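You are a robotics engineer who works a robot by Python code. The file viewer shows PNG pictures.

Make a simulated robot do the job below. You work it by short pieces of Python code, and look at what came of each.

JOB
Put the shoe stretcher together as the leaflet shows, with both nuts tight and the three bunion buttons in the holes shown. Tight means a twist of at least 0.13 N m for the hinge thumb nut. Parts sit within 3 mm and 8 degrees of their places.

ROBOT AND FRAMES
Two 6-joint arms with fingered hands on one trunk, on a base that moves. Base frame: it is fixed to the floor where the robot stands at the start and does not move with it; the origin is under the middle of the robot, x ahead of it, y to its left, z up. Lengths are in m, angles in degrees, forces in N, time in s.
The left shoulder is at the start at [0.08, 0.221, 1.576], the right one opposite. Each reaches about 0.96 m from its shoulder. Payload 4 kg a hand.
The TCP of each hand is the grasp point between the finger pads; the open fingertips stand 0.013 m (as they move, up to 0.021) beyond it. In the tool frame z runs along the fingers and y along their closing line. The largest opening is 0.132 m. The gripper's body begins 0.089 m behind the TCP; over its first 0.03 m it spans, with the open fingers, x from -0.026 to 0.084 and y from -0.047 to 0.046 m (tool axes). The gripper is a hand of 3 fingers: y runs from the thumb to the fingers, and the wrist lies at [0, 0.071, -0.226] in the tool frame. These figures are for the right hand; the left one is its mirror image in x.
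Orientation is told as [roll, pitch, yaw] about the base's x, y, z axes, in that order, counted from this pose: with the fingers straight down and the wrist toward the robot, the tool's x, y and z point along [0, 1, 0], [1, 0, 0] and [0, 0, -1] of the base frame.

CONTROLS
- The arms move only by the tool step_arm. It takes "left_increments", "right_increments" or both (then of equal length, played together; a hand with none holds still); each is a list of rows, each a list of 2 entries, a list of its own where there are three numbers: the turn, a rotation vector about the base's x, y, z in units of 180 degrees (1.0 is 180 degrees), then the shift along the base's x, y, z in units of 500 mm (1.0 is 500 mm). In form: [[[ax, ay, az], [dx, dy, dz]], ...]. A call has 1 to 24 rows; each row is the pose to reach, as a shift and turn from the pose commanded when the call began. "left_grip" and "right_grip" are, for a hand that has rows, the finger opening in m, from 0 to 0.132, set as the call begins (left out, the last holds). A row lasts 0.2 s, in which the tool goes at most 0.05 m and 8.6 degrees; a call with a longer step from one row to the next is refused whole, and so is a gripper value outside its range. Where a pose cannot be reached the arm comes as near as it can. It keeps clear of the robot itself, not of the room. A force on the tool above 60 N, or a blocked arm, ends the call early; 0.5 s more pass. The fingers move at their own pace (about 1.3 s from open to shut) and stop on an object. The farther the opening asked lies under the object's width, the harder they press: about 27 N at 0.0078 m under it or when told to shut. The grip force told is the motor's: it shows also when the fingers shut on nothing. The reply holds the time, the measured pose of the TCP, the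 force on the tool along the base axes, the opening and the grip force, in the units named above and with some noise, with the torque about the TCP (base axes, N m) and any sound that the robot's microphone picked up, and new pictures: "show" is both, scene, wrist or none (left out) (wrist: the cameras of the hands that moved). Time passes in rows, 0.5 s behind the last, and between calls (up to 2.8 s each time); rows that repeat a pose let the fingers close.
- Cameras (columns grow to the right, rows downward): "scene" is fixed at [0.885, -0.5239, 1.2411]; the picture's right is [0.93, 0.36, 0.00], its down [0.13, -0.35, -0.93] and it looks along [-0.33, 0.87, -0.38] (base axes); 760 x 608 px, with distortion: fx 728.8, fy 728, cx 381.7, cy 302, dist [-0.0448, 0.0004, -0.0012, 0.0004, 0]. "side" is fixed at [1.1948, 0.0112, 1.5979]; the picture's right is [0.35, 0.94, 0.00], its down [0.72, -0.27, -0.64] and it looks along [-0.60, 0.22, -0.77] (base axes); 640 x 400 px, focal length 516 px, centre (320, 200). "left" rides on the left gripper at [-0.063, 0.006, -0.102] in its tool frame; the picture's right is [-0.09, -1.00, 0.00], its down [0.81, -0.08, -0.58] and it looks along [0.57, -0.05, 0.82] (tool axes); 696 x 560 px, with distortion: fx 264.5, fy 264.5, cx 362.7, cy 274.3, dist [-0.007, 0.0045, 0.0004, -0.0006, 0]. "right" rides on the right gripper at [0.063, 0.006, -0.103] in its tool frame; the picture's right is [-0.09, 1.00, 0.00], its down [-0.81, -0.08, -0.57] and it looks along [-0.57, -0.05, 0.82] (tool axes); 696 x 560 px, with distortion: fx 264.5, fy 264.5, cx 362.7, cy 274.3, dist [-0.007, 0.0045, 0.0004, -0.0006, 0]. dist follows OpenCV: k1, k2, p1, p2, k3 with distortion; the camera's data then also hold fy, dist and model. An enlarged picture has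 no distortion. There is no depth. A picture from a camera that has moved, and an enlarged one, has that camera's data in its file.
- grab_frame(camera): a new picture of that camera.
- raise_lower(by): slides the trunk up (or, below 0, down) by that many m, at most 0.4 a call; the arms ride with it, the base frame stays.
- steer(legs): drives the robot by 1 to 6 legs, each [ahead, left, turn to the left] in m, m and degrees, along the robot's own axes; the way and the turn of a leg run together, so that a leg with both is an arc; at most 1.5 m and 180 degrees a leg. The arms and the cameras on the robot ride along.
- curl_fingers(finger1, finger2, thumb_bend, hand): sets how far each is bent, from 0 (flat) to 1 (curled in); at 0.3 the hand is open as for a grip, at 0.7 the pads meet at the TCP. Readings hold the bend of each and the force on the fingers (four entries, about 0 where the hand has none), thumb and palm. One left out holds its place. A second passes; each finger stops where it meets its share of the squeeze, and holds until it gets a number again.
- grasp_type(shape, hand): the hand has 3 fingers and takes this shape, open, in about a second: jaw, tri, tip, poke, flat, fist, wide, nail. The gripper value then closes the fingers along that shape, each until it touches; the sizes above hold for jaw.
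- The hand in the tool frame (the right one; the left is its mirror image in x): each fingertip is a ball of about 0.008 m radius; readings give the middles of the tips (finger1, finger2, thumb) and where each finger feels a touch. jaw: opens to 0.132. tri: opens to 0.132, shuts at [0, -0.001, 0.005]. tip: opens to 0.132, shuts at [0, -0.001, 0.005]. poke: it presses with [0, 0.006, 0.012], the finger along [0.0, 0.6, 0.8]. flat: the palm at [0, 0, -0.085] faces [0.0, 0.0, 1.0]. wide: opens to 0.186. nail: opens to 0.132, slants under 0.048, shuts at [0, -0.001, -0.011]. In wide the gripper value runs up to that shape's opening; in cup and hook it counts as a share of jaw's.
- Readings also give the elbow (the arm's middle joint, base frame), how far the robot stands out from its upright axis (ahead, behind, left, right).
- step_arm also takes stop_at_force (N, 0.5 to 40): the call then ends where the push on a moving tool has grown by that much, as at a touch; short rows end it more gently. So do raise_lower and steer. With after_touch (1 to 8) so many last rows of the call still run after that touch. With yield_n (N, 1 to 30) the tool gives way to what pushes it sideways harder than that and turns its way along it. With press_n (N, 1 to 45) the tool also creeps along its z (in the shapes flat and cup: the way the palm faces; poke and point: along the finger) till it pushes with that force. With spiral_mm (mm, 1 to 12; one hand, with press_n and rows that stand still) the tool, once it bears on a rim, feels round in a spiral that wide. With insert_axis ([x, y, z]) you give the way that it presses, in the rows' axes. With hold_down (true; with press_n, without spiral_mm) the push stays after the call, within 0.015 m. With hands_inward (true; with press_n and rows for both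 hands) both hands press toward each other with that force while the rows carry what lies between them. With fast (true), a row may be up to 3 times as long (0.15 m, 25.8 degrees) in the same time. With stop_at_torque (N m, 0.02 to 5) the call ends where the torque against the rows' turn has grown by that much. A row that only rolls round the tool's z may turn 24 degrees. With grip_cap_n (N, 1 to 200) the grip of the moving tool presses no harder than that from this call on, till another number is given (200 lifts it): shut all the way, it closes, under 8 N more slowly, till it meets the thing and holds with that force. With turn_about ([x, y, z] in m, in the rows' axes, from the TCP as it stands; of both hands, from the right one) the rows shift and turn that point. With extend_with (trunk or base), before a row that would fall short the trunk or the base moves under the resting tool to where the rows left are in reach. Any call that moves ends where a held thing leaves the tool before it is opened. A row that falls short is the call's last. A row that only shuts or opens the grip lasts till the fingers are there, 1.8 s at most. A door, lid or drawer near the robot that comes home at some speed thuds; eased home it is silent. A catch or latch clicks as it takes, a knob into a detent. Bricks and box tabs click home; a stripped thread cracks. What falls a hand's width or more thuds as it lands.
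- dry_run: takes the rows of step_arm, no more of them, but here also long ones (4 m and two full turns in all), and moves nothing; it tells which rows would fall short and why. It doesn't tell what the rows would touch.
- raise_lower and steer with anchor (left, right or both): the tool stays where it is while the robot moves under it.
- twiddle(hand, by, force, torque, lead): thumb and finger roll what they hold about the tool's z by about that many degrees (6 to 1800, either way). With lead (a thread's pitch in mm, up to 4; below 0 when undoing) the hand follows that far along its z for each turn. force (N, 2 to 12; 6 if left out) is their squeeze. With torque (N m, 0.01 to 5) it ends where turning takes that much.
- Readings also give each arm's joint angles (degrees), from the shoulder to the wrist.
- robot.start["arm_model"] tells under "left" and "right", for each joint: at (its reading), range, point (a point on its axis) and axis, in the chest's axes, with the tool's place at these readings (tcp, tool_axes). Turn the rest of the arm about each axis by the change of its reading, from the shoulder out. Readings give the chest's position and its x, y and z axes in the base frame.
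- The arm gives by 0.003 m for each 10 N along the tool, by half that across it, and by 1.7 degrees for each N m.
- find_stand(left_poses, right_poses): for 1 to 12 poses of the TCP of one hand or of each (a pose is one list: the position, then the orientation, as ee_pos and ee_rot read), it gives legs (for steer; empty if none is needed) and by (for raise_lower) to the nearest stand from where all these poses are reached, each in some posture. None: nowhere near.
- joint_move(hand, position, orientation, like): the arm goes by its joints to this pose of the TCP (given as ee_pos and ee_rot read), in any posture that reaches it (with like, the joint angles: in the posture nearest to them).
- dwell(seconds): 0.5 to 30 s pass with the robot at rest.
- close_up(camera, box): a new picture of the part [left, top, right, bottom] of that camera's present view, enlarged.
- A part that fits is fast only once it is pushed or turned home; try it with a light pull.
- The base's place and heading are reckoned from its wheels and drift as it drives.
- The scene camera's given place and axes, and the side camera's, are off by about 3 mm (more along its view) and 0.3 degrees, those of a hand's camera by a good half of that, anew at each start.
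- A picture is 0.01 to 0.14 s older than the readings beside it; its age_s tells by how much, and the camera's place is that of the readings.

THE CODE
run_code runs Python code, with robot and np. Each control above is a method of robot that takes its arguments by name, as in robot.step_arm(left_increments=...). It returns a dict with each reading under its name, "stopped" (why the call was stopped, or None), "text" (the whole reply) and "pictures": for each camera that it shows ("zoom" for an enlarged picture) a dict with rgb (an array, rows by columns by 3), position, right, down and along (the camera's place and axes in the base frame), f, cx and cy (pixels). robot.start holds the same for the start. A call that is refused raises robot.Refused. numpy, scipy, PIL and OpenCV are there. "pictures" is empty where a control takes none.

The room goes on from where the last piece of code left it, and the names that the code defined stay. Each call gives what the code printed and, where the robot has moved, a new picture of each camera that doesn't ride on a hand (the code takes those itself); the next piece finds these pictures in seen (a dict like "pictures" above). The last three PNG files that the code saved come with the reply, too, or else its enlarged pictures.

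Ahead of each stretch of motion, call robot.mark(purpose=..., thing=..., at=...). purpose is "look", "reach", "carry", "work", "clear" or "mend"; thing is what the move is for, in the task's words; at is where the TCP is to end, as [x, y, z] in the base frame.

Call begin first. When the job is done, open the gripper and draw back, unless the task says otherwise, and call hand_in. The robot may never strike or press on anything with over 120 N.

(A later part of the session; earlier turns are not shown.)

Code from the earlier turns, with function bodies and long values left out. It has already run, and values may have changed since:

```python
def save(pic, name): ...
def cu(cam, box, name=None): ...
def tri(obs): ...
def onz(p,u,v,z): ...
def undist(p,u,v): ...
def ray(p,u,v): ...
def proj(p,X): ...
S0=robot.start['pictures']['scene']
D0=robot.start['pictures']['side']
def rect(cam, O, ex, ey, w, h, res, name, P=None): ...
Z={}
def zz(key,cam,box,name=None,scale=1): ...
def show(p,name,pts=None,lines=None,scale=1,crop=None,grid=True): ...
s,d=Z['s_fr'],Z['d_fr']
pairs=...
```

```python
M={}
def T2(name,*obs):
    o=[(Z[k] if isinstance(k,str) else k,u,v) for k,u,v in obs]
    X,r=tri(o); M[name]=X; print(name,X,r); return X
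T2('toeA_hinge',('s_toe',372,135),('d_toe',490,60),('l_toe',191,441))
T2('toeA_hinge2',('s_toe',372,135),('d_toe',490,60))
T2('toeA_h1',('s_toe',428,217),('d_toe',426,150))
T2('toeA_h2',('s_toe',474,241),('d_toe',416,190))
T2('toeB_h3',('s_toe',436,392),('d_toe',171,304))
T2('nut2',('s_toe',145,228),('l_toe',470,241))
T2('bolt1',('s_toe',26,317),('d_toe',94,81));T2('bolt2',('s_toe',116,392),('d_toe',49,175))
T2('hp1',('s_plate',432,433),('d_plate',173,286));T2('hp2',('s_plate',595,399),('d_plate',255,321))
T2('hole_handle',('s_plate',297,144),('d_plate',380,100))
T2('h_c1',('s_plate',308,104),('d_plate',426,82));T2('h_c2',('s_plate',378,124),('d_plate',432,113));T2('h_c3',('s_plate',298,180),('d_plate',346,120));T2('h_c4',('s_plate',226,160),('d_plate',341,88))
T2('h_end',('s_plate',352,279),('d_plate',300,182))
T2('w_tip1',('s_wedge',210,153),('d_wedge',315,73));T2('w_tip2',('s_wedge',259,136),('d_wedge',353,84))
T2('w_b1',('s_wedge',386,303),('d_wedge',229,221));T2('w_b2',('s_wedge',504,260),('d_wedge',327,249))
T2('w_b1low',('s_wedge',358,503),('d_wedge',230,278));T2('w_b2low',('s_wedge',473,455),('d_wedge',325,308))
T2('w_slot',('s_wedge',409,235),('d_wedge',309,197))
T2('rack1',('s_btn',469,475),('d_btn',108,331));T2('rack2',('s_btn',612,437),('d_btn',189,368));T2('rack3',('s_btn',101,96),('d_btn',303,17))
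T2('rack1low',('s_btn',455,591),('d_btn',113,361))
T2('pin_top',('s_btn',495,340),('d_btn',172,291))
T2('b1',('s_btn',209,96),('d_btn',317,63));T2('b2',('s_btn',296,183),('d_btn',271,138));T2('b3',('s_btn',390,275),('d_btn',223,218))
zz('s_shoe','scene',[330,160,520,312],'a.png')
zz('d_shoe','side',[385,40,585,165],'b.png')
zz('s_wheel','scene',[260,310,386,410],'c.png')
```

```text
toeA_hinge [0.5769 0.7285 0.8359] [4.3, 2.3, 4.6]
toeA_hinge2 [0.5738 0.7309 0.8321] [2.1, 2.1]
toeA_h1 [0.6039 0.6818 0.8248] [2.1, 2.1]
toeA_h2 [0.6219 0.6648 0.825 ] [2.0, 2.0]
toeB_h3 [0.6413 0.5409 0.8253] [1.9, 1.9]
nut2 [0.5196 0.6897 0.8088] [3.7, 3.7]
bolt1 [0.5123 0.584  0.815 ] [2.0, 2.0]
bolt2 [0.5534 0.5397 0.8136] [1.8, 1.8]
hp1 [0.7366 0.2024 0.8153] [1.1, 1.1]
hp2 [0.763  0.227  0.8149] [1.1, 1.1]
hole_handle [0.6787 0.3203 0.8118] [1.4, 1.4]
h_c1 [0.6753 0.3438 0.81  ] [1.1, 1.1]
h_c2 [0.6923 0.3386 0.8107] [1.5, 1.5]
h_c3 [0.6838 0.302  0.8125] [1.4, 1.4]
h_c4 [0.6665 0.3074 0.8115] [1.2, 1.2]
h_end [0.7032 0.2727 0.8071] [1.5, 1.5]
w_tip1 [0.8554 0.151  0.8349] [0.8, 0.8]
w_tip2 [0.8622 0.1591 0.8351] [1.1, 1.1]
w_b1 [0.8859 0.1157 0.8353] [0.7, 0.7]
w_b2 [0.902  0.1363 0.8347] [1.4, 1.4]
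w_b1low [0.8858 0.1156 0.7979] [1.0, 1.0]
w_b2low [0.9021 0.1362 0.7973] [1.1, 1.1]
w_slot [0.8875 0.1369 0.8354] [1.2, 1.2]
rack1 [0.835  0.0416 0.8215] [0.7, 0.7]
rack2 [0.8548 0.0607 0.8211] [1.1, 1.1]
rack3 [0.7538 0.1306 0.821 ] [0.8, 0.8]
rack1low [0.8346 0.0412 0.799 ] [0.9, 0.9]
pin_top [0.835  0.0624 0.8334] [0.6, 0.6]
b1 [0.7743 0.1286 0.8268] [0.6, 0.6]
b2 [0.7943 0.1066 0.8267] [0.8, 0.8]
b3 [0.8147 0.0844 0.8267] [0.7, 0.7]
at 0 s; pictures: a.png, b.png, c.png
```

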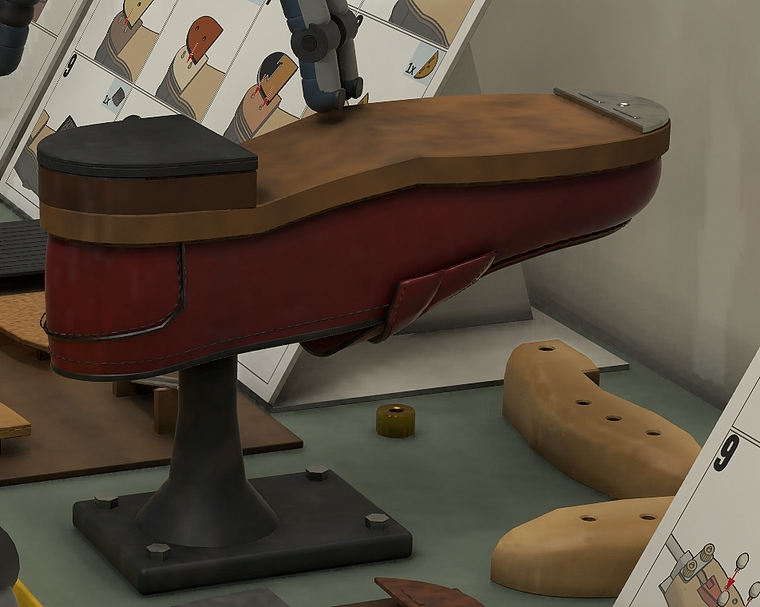

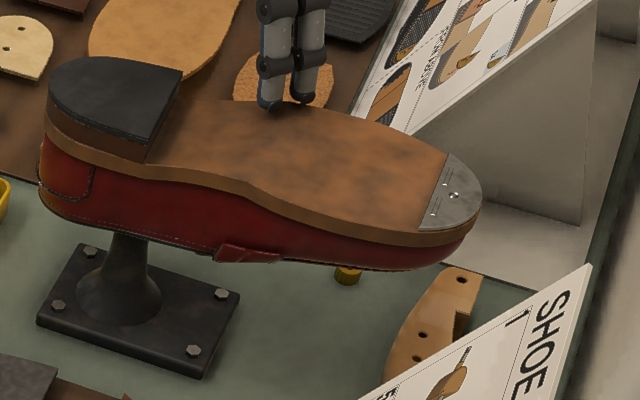

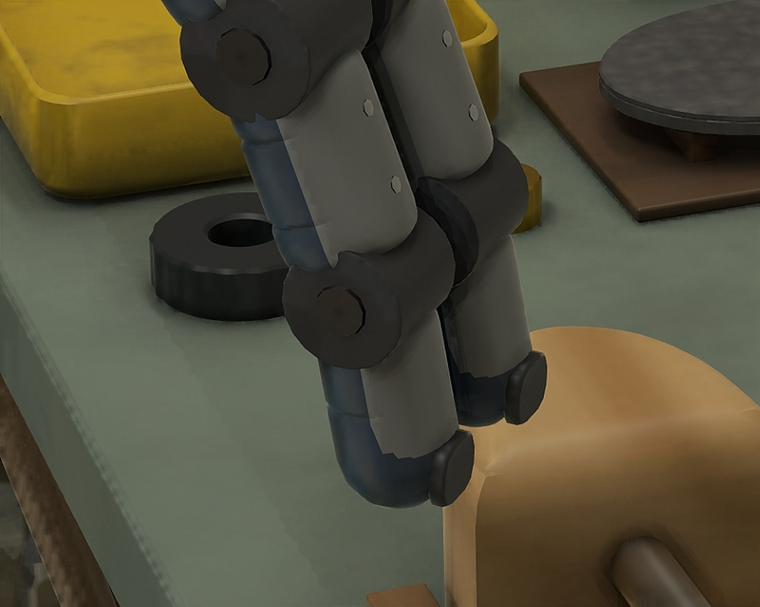

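```python
T2('shoe_screw',('s_shoe',624,103),('d_shoe',453,195))
T2('shoe_pl1',('s_shoe',555,89),('d_shoe',447,153));T2('shoe_pl2',('s_shoe',643,127),('d_shoe',420,230))
T2('heel1',('s_shoe',257,156),('d_shoe',147,143));T2('heel2',('s_shoe',176,115),('d_shoe',182,70))
T2('boltc',('s_shoe',158,549),('d_shoe',58,304));T2('boltd',('s_shoe',105,499),('d_shoe',89,251))
T2('leaf2c',('s_shoe',628,364),(D0,556,127)) 
T2('wheel',('s_wheel',242,224),('d_heel',373,52))
zz('s_lf1','scene',[540,120,666,220],'a.png')
zz('d_lf1','side',[500,100,606,166])
zz('s_lf2','scene',[630,410,756,510],'b.png')
zz('d_lf2','side',[330,330,540,400],'c.png')
```

```text
shoe_screw [0.6249 0.6375 0.9716] [2.4, 2.4]
shoe_pl1 [0.5903 0.6577 0.9706] [2.7, 2.7]
shoe_pl2 [0.6412 0.6041 0.9697] [1.4, 1.4]
heel1 [0.5173 0.4942 0.972 ] [0.8, 0.8]
heel2 [0.4618 0.5494 0.972 ] [1.9, 1.9]
boltc [0.4828 0.474  0.8144] [2.0, 2.0]
boltd [0.4411 0.519  0.8141] [1.9, 1.9]
leaf2c [0.5909 0.798  0.8133] [12.0, 12.0]
wheel [0.4634 0.2708 0.8141] [0.8, 0.8]
at 0 s; pictures: a.png, b.png, c.png
```

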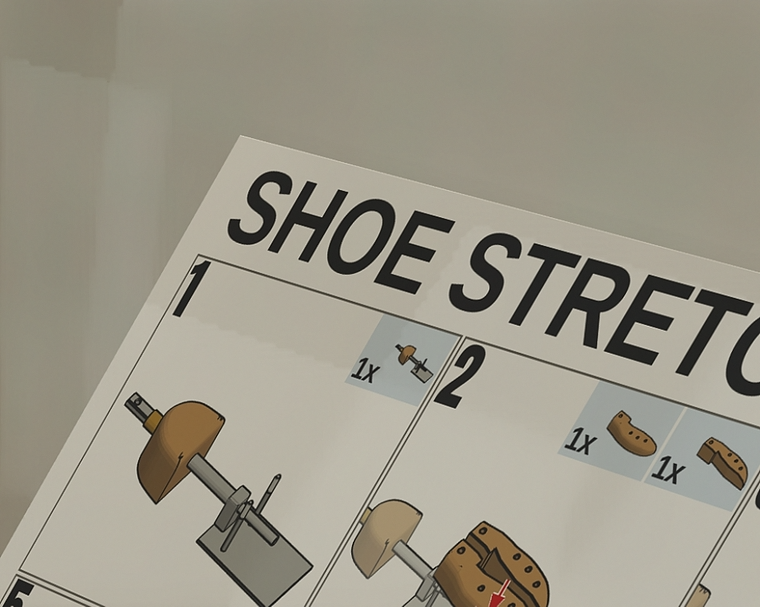

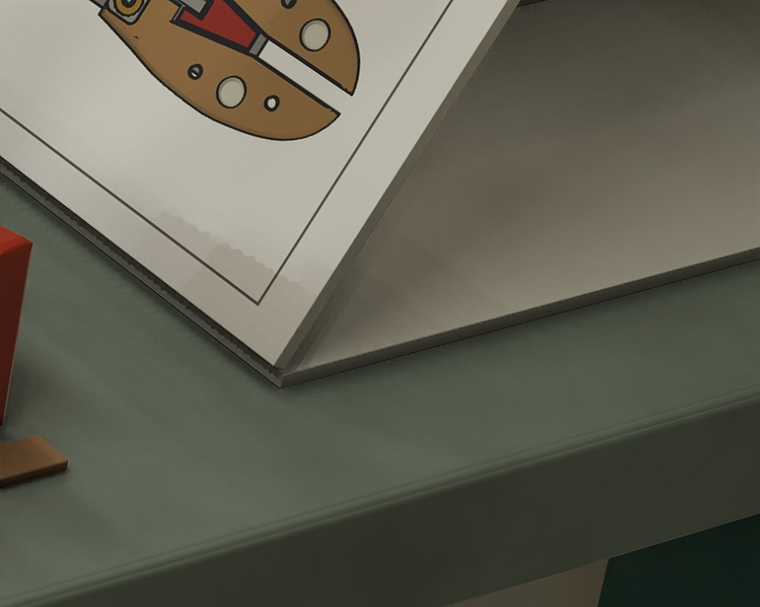

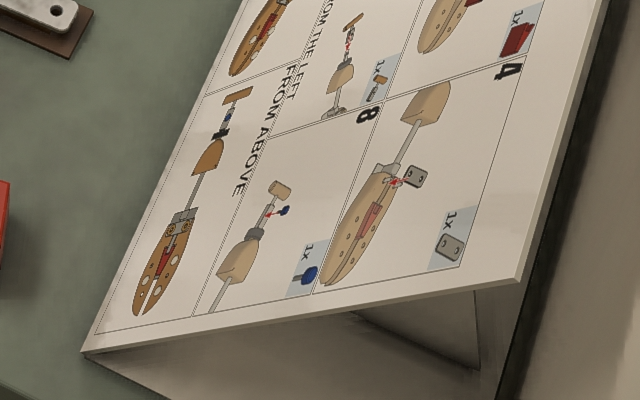

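```python
for k,(a,b) in pairs.items(): M[k]=tri([(Z['s_fr'],*a),(Z['d_fr'],*b)])[0]
T2('lfTL',('s_lf1',240,136),('d_toe',651,60))
T2('lfBR',('s_lf2',276,366),('d_lf2',81,352))
ang=np.radians(-47.4)
U=np.array([np.cos(ang),np.sin(ang),0]);V=np.array([-np.sin(ang),np.cos(ang),0]);EZ=np.array([0,0,1.])
O=(M['postA_top']+M['postB_top'])/2; O[2]=0
def toB(X): X=np.asarray(X)-O; return np.stack([X@U,X@V,X@EZ],-1)
def frB(u,v,z): return O+u*U+v*V+z*EZ
M['lfBL']=onz(Z['s_toe'],449,574,M['lfBR'][2])
M['lfBL0']=onz(Z['s_toe'],452,598,0.798)
M['lfTL']=tri([(Z['s_lf1'],240,136),(D0,569,124)])[0]
M['toeB_tip']=onz(Z['s_toe'],289,486,0.797)
M['toeB_h2']=onz(Z['s_toe'],526,390,0.8253)
M['toeA_h3']=onz(Z['s_toe'],534,263,0.825)
M['toeA_c']=onz(Z['s_toe'],307,236,0.797)
M['nut1']=onz(Z['d_heel'],492,83,0.808)
M['tang_hole']=onz(Z['d_heel'],325,169,0.827)
M['lf2a']=onz(Z['s_shoe'],628,364,0.80);M['lf2b']=onz(Z['s_shoe'],271,408,0.80)
M['benchcorner']=onz(S0,381,587,0.798);M['benchedge']=onz(S0,210,245,0.798)
M['robot']=np.zeros(3)
for k,v in M.items(): print(f'{k:14s}',v,toB(v))
```

```text
lfTL [0.777  0.5568 1.0642] [0.4, 0.4]
lfBR [0.9457 0.1652 0.8015] [1.0, 1.0]
toeA_hinge     [0.5769 0.7285 0.8359] [-0.547   0.3709  0.8359]
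toeA_hinge2    [0.5738 0.7309 0.8321] [-0.5508  0.3702  0.8321]
toeA_h1        [0.6039 0.6818 0.8248] [-0.4943  0.3591  0.8248]
toeA_h2        [0.6219 0.6648 0.825 ] [-0.4696  0.3608  0.825 ]
toeB_h3        [0.6413 0.5409 0.8253] [-0.3653  0.2913  0.8253]
nut2           [0.5196 0.6897 0.8088] [-0.5572  0.3024  0.8088]
bolt1          [0.5123 0.584  0.815 ] [-0.4843  0.2255  0.815 ]
bolt2          [0.5534 0.5397 0.8136] [-0.4239  0.2258  0.8136]
hp1            [0.7366 0.2024 0.8153] [-0.0516  0.1323  0.8153]
hp2            [0.763  0.227  0.8149] [-0.0519  0.1684  0.8149]
hole_handle    [0.6787 0.3203 0.8118] [-0.1775  0.1695  0.8118]
h_c1           [0.6753 0.3438 0.81  ] [-0.1971  0.1829  0.81  ]
h_c2           [0.6923 0.3386 0.8107] [-0.1818  0.1919  0.8107]
h_c3           [0.6838 0.302  0.8125] [-0.1607  0.1609  0.8125]
h_c4           [0.6665 0.3074 0.8115] [-0.1764  0.1518  0.8115]
h_end          [0.7032 0.2727 0.8071] [-0.126   0.1554  0.8071]
w_tip1         [0.8554 0.151  0.8349] [0.0667 0.185  0.8349]
w_tip2         [0.8622 0.1591 0.8351] [0.0653 0.1955 0.8351]
w_b1           [0.8859 0.1157 0.8353] [0.1133 0.1835 0.8353]
w_b2           [0.902  0.1363 0.8347] [0.109  0.2093 0.8347]
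w_b1low        [0.8858 0.1156 0.7979] [0.1133 0.1833 0.7979]
w_b2low        [0.9021 0.1362 0.7973] [0.1091 0.2093 0.7973]
w_slot         [0.8875 0.1369 0.8354] [0.0987 0.1991 0.8354]
rack1          [0.835  0.0416 0.8215] [0.1333 0.0959 0.8215]
rack2          [0.8548 0.0607 0.8211] [0.1327 0.1234 0.8211]
rack3          [0.7538 0.1306 0.821 ] [0.0129 0.0964 0.821 ]
rack1low       [0.8346 0.0412 0.799 ] [0.1334 0.0953 0.799 ]
pin_top        [0.835  0.0624 0.8334] [0.118  0.11   0.8334]
b1             [0.7743 0.1286 0.8268] [0.0283 0.1101 0.8268]
b2             [0.7943 0.1066 0.8267] [0.058  0.1099 0.8267]
b3             [0.8147 0.0844 0.8267] [0.0881 0.1099 0.8267]
shoe_screw     [0.6249 0.6375 0.9716] [-0.4475  0.3446  0.9716]
shoe_pl1       [0.5903 0.6577 0.9706] [-0.4858  0.3329  0.9706]
shoe_pl2       [0.6412 0.6041 0.9697] [-0.4119  0.334   0.9697]
heel1          [0.5173 0.4942 0.972 ] [-0.4148  0.1684  0.972 ]
heel2          [0.4618 0.5494 0.972 ] [-0.493   0.1649  0.972 ]
boltc          [0.4828 0.474  0.8144] [-0.4233  0.1293  0.8144]
boltd          [0.4411 0.519  0.8141] [-0.4846  0.1291  0.8141]
leaf2c         [0.5909 0.798  0.8133] [-0.5886  0.4282  0.8133]
wheel          [0.4634 0.2708 0.8141] [-0.2869 -0.0225  0.8141]
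postA_top      [0.6608 0.0626 0.8552] [ 0.     -0.0181  0.8552]
postB_top      [0.6874 0.0871 0.8545] [-0.      0.0181  0.8545]
postA_bot      [0.6609 0.0624 0.8021] [ 0.0002 -0.0182  0.8021]
plate_fr       [ 0.7083 -0.0057  0.8014] [ 0.0824 -0.0294  0.8014]
plate_fl       [0.7513 0.0339 0.8012] [0.0824 0.0291 0.8012]
plate_br       [0.6332 0.076  0.8017] [-0.0285 -0.0294  0.8017]
rodend         [0.7022 0.0443 0.8249] [ 0.0415 -0.      0.8249]
padA           [ 0.6859 -0.0131  0.8013] [ 0.0727 -0.0509  0.8013]
padB           [0.76   0.0555 0.8003] [0.0723 0.0501 0.8003]
padB2          [0.727  0.0919 0.8006] [0.0232 0.0504 0.8006]
padA2          [0.6523 0.0242 0.8009] [ 0.0225 -0.0504  0.8009]
lfTL           [0.7743 0.5771 1.0614] [-0.3019  0.4137  1.0614]
lfBR           [0.9457 0.1652 0.8015] [0.1173 0.261  0.8015]
lfBL           [0.6634 0.4753 0.8015] [-0.302   0.2632  0.8015]
lfBL0          [0.666  0.4687 0.798 ] [-0.2954  0.2606  0.798 ]
toeB_tip       [0.6072 0.528  0.797 ] [-0.3788  0.2575  0.797 ]
toeB_h2        [0.6653 0.5476 0.8253] [-0.354   0.3135  0.8253]
toeA_h3        [0.6447 0.6485 0.825 ] [-0.4422  0.3666  0.825 ]
toeA_c         [0.5572 0.7271 0.797 ] [-0.5593  0.3554  0.797 ]
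nut1           [0.5004 0.3241 0.808 ] [-0.301   0.0408  0.808 ]
tang_hole      [0.5428 0.2162 0.827 ] [-0.193 -0.001  0.827]
lf2a           [0.5965 0.8139 0.8   ] [-0.5966  0.4431  0.8   ]
lf2b           [0.4554 0.6892 0.8   ] [-0.6003  0.2548  0.8   ]
benchcorner    [ 0.7189 -0.0892  0.798 ] [ 0.1511 -0.0781  0.798 ]
benchedge      [0.0642 0.661  0.798 ] [-0.8443 -0.0522  0.798 ]
robot          [0. 0. 0.] [-0.4012 -0.5469  0.    ]
at 0 s; pictures: none, as the robot has not moved
```

```python
zz('s_hand','scene',[100,0,420,400],'a.png')
zz('d_hand','side',[20,20,240,245],'b.png')
zz('s_lhand','scene',[280,0,480,200],'c.png')
```

```text
at 0 s; pictures: a.png, b.png, c.png
```

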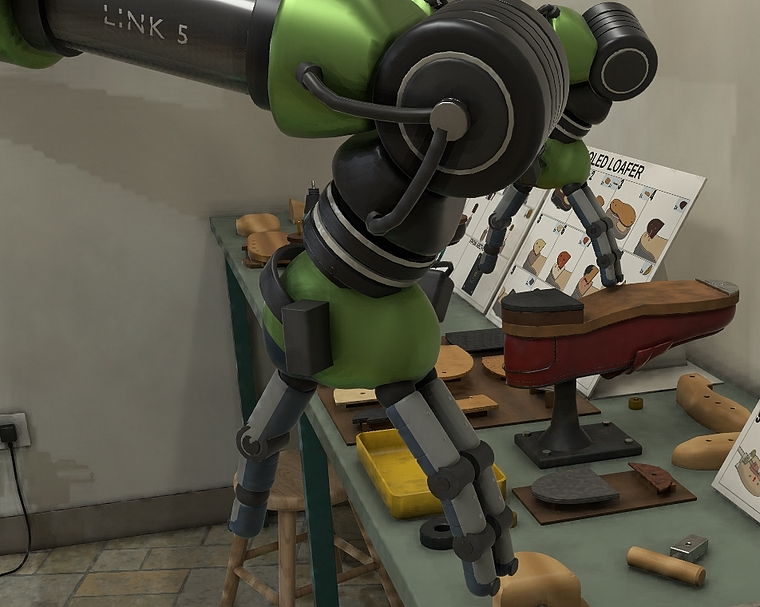

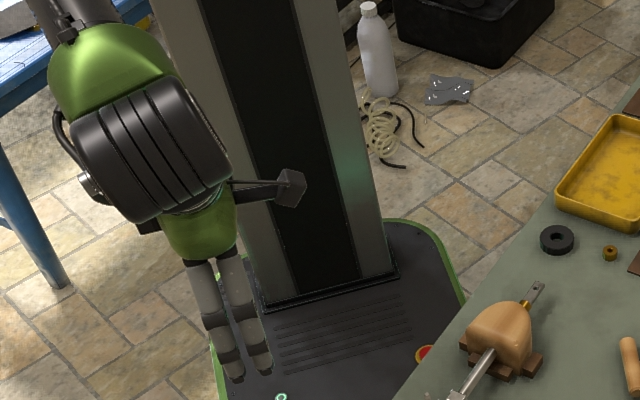

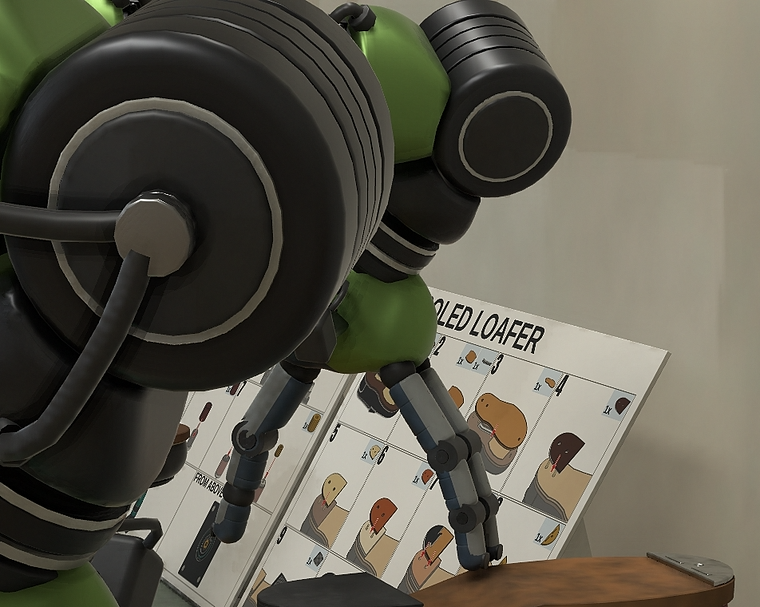

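```python
from scipy.spatial.transform import Rotation as Rot, Slerp
from scipy.optimize import least_squares, minimize
AM=robot.start['arm_model']
R0=np.array([[0,1,0],[1,0,0],[0,0,-1.]]).T   # columns: tool axes
def rpy2R(r): return Rot.from_euler('xyz',r,degrees=True).as_matrix()@R0
def R2rpy(R): return Rot.from_matrix(R@R0.T).as_euler('xyz',degrees=True)
JI=[0,1,3,4,5,6]
def rodr(a,t):
    K=np.array([[0,-a[2],a[1]],[a[2],0,-a[0]],[-a[1],a[0],0]]); return np.eye(3)+np.sin(t)*K+(1-np.cos(t))*K@K
_AM={h:dict(ax=[np.array(AM[h]['axis'][i])/np.linalg.norm(AM[h]['axis'][i]) for i in JI],pt=[np.array(AM[h]['point'][i]) for i in JI],
  at=np.array(AM[h]['at'])[JI],rg=np.array(AM[h]['range'])[JI],tcp=np.array(AM[h]['tcp']),R=Rot.from_matrix(np.array(AM[h]['tool_axes']).T).as_matrix()) for h in('left','right')}
def fk(h,q,chest):
    m=_AM[h]; R=chest[1].copy(); t=chest[0].copy(); pts=[];axs=[]
    for i in range(6):
        pts.append(R@m['pt'][i]+t); axs.append(R@m['ax'][i])
        Ri=rodr(m['ax'][i],np.radians(q[i]-m['at'][i]))
        t=t+R@(m['pt'][i]-Ri@m['pt'][i]); R=R@Ri
    return R@m['tcp']+t, R@m['R'], np.array(pts), np.array(axs)
def chest_of(r): return (np.array(r['chest position'],float),np.array(r['chest axes'],float).T)
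def qof(r,h): return np.array(r[h+'_joint angles'])[JI]
def ik(h,p,R,chest,q0,lim=True,it=60):
    q=np.array(q0,float); rg=_AM[h]['rg']
    for k in range(it):
        pp,RR,pts,axs=fk(h,q,chest)
        e=np.r_[p-pp,0.3*Rot.from_matrix(R@RR.T).as_rotvec()]
        if np.linalg.norm(e)<1e-5: break
        J=np.r_[np.cross(axs,pp-pts).T,0.3*axs.T]
        dq=np.degrees(np.linalg.solve(J.T@J+1e-5*np.eye(6),J.T@e))
        mx=np.abs(dq).max()
        if mx>25: dq*=25/mx
        q=q+dq
        if lim: q=np.clip(q,rg[:,0],rg[:,1])
    return q,np.linalg.norm(e)
def margin(h,q):
    rg=_AM[h]['rg']; return np.minimum(q-rg[:,0],rg[:,1]-q)
def ik_all(h,p,R,chest):
    out=[]
    rg=_AM[h]['rg']
    q,e=ik(h,p,R,chest,[0,35,60,0,-60,0],lim=False)
    if e>1e-3: 
        q,e=ik(h,p,R,chest,[0,35,60,60,60,60],lim=False)
        if e>1e-3: return out
    wr=lambda a:(a+180)%360-180
    q=wr(q); out.append(q)
    q2=q.copy(); q2[3]+=180;q2[4]*=-1;q2[5]+=180
    q2,e=ik(h,p,R,chest,wr(q2),lim=False)
    if e<1e-3: out.append(wr(q2))
    return out
r0=robot.start; ch0=chest_of(r0)
for h in('left','right'):
    p,R,pts,axs=fk(h,qof(r0,h),ch0); print(h,p,r0[h+'_ee_pos'],R2rpy(R)); print(pts)
    print(ik_all(h,np.array(r0[h+'_ee_pos']),rpy2R(r0[h+'_ee_rot']),ch0))
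def circ(c,a,r,n=24):
    a=np.array(a,float);a/=np.linalg.norm(a); b=np.cross(a,[0.3,0.5,0.81]);b/=np.linalg.norm(b);d=np.cross(a,b)
    t=np.linspace(0,2*np.pi,n+1); return np.array(c)+r*(np.cos(t)[:,None]*b+np.sin(t)[:,None]*d)
def boxlines(lo,hi,f=lambda x:x):
    L=[]
    for ax in range(3):
        o=[i for i in range(3) if i!=ax]
        for a in(lo,hi):
            for b in(lo,hi):
                p1=np.zeros(3);p2=np.zeros(3);p1[ax]=lo[ax];p2[ax]=hi[ax]
                p1[o[0]]=p2[o[0]]=a[o[0]];p1[o[1]]=p2[o[1]]=b[o[1]]
                L.append([f(p1),f(p2)])
    return L
P=np.array(r0['right_ee_pos']);R=rpy2R(r0['right_ee_rot']); f=lambda x:P+np.asarray(x)@R.T
p,_,pts,axs=fk('right',qof(r0,'right'),ch0)
L=boxlines([-.028,-.046,-.138],[.028,.046,-.085],f)+boxlines([.055,-.008,-.125],[.084,.02,-.095],f)
L+=[circ(pts[4]+s*axs[4],axs[4],0.052) for s in(-.055,.055)]+[circ(pts[4]+s*axs[5],axs[5],0.04) for s in(-.06,-.1,.06,.1)]
tips=[f(t) for t in r0['right_fingertips']]
show(Z['s_hand'],'a.png',pts=tips,lines=L);show(Z['d_hand'],'b.png',pts=tips,lines=L,scale=1.5)
```

```text
left [0.4394 0.5919 0.9858] [0.4418, 0.5934, 0.9858] [-0.0468 -0.0696  0.0739]
[[0.0806 0.2202 1.678 ]
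 [0.0807 0.2203 1.5744]
 [0.2543 0.3708 1.2756]
 [0.3346 0.4403 1.2294]
 [0.5099 0.5921 1.2116]
 [0.465  0.5921 1.1578]]
[array([  40.8359,   32.5933,   52.4197,  -27.5317, -114.8686,  -45.7899]), array([ 40.8225,  32.6123,  52.3877, 152.4762, 114.8679, 134.2274])]
right [ 0.6011 -0.0748  0.9869] [0.6029, -0.0742, 0.9852] [ 0.1199 -0.2101  0.0526]
[[ 0.0806 -0.2214  1.678 ]
 [ 0.0807 -0.2214  1.5744]
 [ 0.3555 -0.1534  1.3255]
 [ 0.4508 -0.1298  1.2642]
 [ 0.671  -0.0752  1.2127]
 [ 0.6263 -0.0751  1.1589]]
[array([ -13.9977,   44.5662,   30.7909,    9.6832, -114.3221,   14.9451]), array([ -14.0111,   44.5617,   30.803 , -170.3046,  114.3291, -165.0441])]
at 0 s; pictures: a.png, b.png
```

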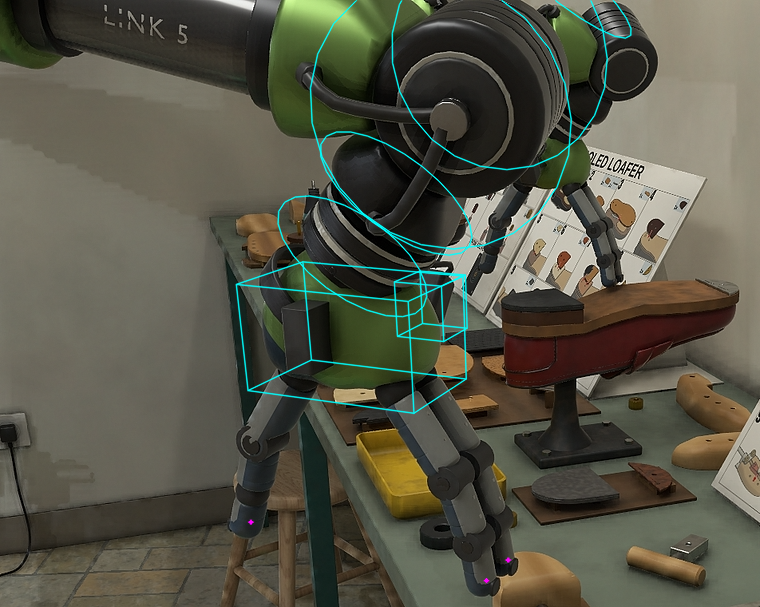

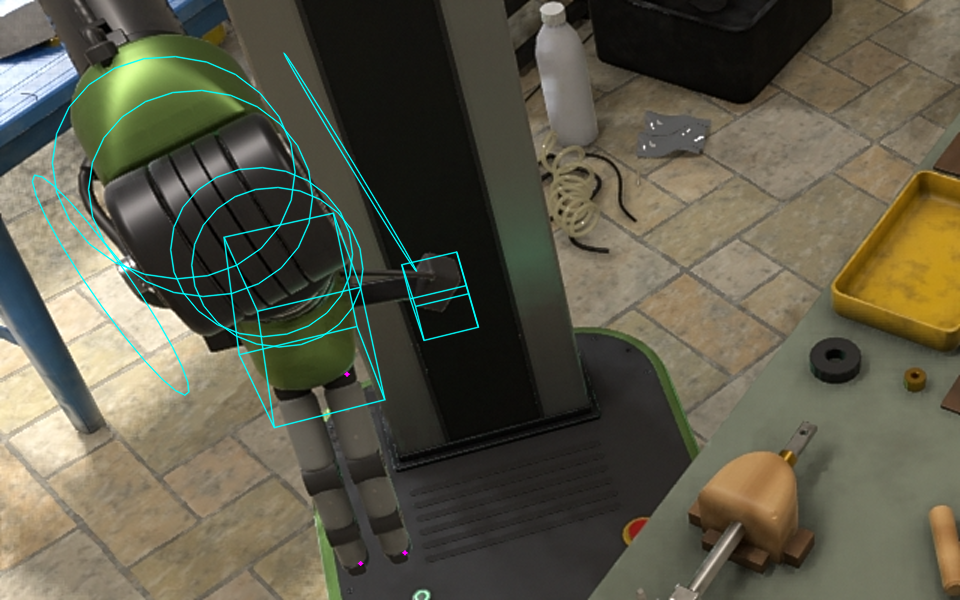

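```python
r=robot.grab_frame(camera='side'); print(r['text'])
sole=[(182,98),(230,99),(280,103),(330,110),(370,120),(410,137),(447,153),(470,170),(482,195),(476,215),(450,228),(420,231),(370,226),(320,212),(280,198),(245,181),(200,172),(147,162)]
for q in sole: print(q,toB(onz(Z['d_shoe'],*q,0.969)))
for n,(cam,u,v,z) in dict(leg1=(S0,233,519,0),leg2=(D0,222,388,0.3),stool1=(S0,197,443,0),stool2=(S0,157,408,0),stool3=(S0,273,415,0),colL=(D0,147,196,0.25),colR=(D0,224,177,0.25),baseFL=(D0,257,170,0.25),baseFR=(D0,135,268,0.25),baseF=(D0,200,262,0.25)).items():
    X=onz(cam,u,v,z); print(n,X,toB(X))
print('wall', toB(onz(Z['s_toe'],480,145,0.798)),toB(onz(Z['s_toe'],635,222,0.798)))
zz('s_far','scene',[130,90,510,394],'a.png')
zz('d_far','side',[340,0,640,190],'b.png',scale=1.5)
```

```text
taken
(182, 98) [-0.4721  0.1718  0.969 ]
(230, 99) [-0.4846  0.1988  0.969 ]
(280, 103) [-0.4947  0.2277  0.969 ]
(330, 110) [-0.5017  0.2573  0.969 ]
(370, 120) [-0.503   0.2819  0.969 ]
(410, 137) [-0.4974  0.3078  0.969 ]
(447, 153) [-0.4921  0.3313  0.969 ]
(470, 170) [-0.4821  0.3471  0.969 ]
(482, 195) [-0.4621  0.3584  0.969 ]
(476, 215) [-0.4425  0.3591  0.969 ]
(450, 228) [-0.4242  0.3482  0.969 ]
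(420, 231) [-0.4138  0.3334  0.969 ]
(370, 226) [-0.4052  0.3067  0.969 ]
(320, 212) [-0.4043  0.2777  0.969 ]
(280, 198) [-0.406   0.2534  0.969 ]
(245, 181) [-0.4118  0.2305  0.969 ]
(200, 172) [-0.4078  0.2042  0.969 ]
(147, 162) [-0.4025  0.173   0.969 ]
leg1 [-0.0291  0.7817  0.    ] [-0.9963 -0.0393  0.    ]
leg2 [ 0.6773 -0.0569  0.3   ] [ 0.0991 -0.0868  0.3   ]
stool1 [-0.3241  1.0546  0.    ] [-1.3968 -0.0717  0.    ]
stool2 [-0.571   1.1858  0.    ] [-1.6606 -0.1646  0.    ]
stool3 [-0.1861  1.2869  0.    ] [-1.4745  0.1872  0.    ]
colL [-0.0711 -0.1432  0.25  ] [-0.3439 -0.6962  0.25  ]
colR [-0.0641  0.1235  0.25  ] [-0.5355 -0.5105  0.25  ]
baseFL [-0.0556  0.2414  0.25  ] [-0.6165 -0.4244  0.25  ]
baseFR [ 0.2063 -0.2211  0.25  ] [-0.0988 -0.5447  0.25  ]
baseF [ 0.2547 -0.0307  0.25  ] [-0.2062 -0.3801  0.25  ]
wall [-0.6173  0.4487  0.798 ] [-0.5307  0.4552  0.798 ]
at 0 s; pictures: a.png, b.png
```

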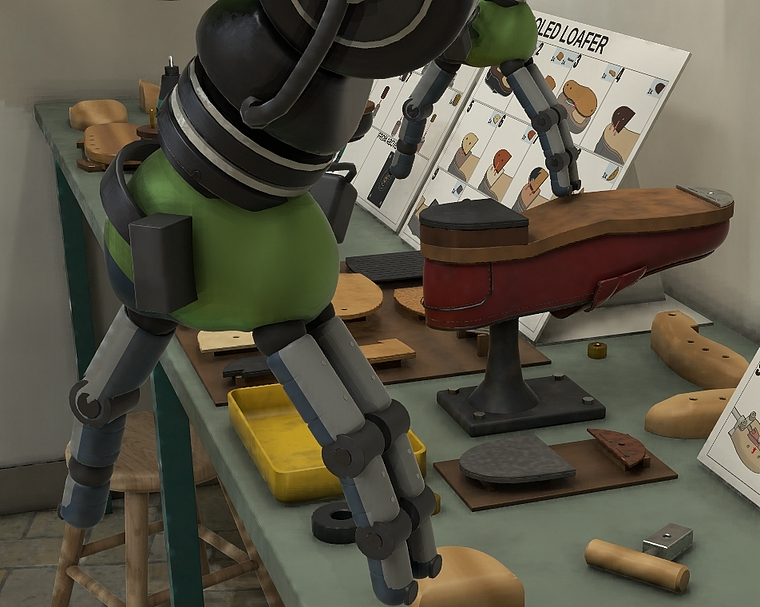

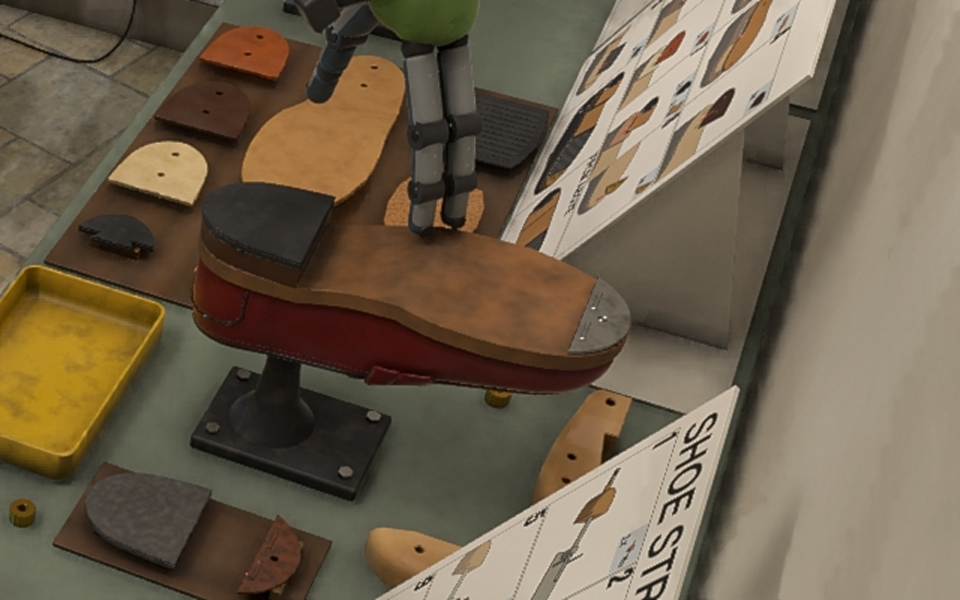

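```python
P=np.array(r0['right_ee_pos']);R=rpy2R(r0['right_ee_rot'])
Pc=P+np.array([-0.0025,-0.0036,0])
def ontool(p,u,v,x):
    o,d=ray(p,u,v); o=(o-Pc)@R; d=d@R; return o+d*(x-o[0])/d[0]
sh=Z['s_hand']
for n,(u,v,x) in dict(f_dip=(465,548,-0.023),f_pip=(441,485,-0.024),f_base=(398,395,-0.012),f_tip=(479,582,-0.012),t_pip=(248,440,-0.012),t_dip=(251,493,0),t_tip=(243,522,0),t_base=(297,382,0),blk1=(284,309,-0.04),blk2=(311,313,-0.04),blk3=(313,377,-0.04),blk4=(287,372,-0.04),palmR=(440,335,0),palmL=(262,300,0),wr=(446,117,-0.055),wrtop=(470,0,0),wrR=(568,80,0),flL=(305,225,0),flR=(425,275,0),camR=(452,270,0.07),camB=(443,320,0.07)).items():
    print(n,ontool(sh,u,v,x))
print(ontool(Z['s_wheel'],337,310,-0.023),ontool(Z['s_wheel'],243,55,-0.024))
T2('lf2TR',('s_far',690,53),('d_far',812/1.5,77/1.5)); print(toB(M['lf2TR']))
T2('cam',('s_hand',440,292),('d_hand',290,188)); print((M['cam']-Pc)@R)
print('prop', toB(onz(Z['d_far'],728/1.5,348/1.5,0.802)),toB(onz(Z['d_far'],640/1.5,325/1.5,0.802)))
# shoe underside profile on its middle plane
def onu(p,u,v,uu):
    o,d=ray(p,u,v); ob=toB(o); db=np.array([d@U,d@V,d[2]]); return ob+db*(uu-ob[0])/db[0]
for q in [(50,370),(110,380),(200,363),(300,343),(330,356),(385,340),(490,280),(560,255),(630,222),(655,195),(668,150),(668,115)]: print(q,onu(Z['s_shoe'],*q,-0.44))
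zz('d_hand2','side',[60,90,200,177],'a.png',scale=1.5)
zz('s_hand2','scene',[160,150,340,294],'b.png')
```

```text
f_dip [-0.023   0.072  -0.0184]
f_pip [-0.024   0.061  -0.0502]
f_base [-0.012   0.0337 -0.088 ]
f_tip [-0.012   0.0736  0.0053]
t_pip [-0.012  -0.0563 -0.0524]
t_dip [ 0.     -0.0677 -0.0157]
t_tip [ 0.     -0.0753  0.003 ]
t_base [ 0.     -0.0314 -0.0832]
blk1 [-0.04   -0.0065 -0.1329]
blk2 [-0.04    0.0077 -0.1323]
blk3 [-0.04    0.0058 -0.1021]
blk4 [-0.04   -0.0082 -0.1029]
palmR [ 0.      0.0513 -0.1163]
palmL [ 0.     -0.0476 -0.1243]
wr [-0.055   0.0863 -0.2201]
wrtop [ 0.      0.0717 -0.2624]
wrR [ 0.      0.1155 -0.2317]
flL [ 0.     -0.0186 -0.1634]
flR [ 0.      0.0447 -0.1444]
camR [ 0.07    0.0235 -0.1311]
camB [ 0.07    0.017  -0.1032]
[-0.023   0.0726 -0.019 ] [-0.024  0.062 -0.051]
lf2TR [0.564  0.7939 1.0617] [2.1, 2.1]
[-0.6039  0.4057  1.0617]
cam [ 0.6129 -0.0041  1.1045] [2.6, 2.6]
[ 0.0733  0.0123 -0.1196]
prop [-0.6898  0.4348  0.802 ] [-0.6869  0.3713  0.802 ]
(50, 370) [-0.44    0.0925  0.8873]
(110, 380) [-0.44    0.1174  0.8802]
(200, 363) [-0.44    0.1555  0.8826]
(300, 343) [-0.44    0.1989  0.8858]
(330, 356) [-0.44    0.2123  0.8787]
(385, 340) [-0.44    0.2368  0.8826]
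(490, 280) [-0.44    0.2838  0.9029]
(560, 255) [-0.44    0.3159  0.9101]
(630, 222) [-0.44    0.3482  0.9209]
(655, 195) [-0.44    0.3594  0.9314]
(668, 150) [-0.44    0.3643  0.95  ]
(668, 115) [-0.44    0.3633  0.9648]
at 0 s; pictures: a.png, b.png
```

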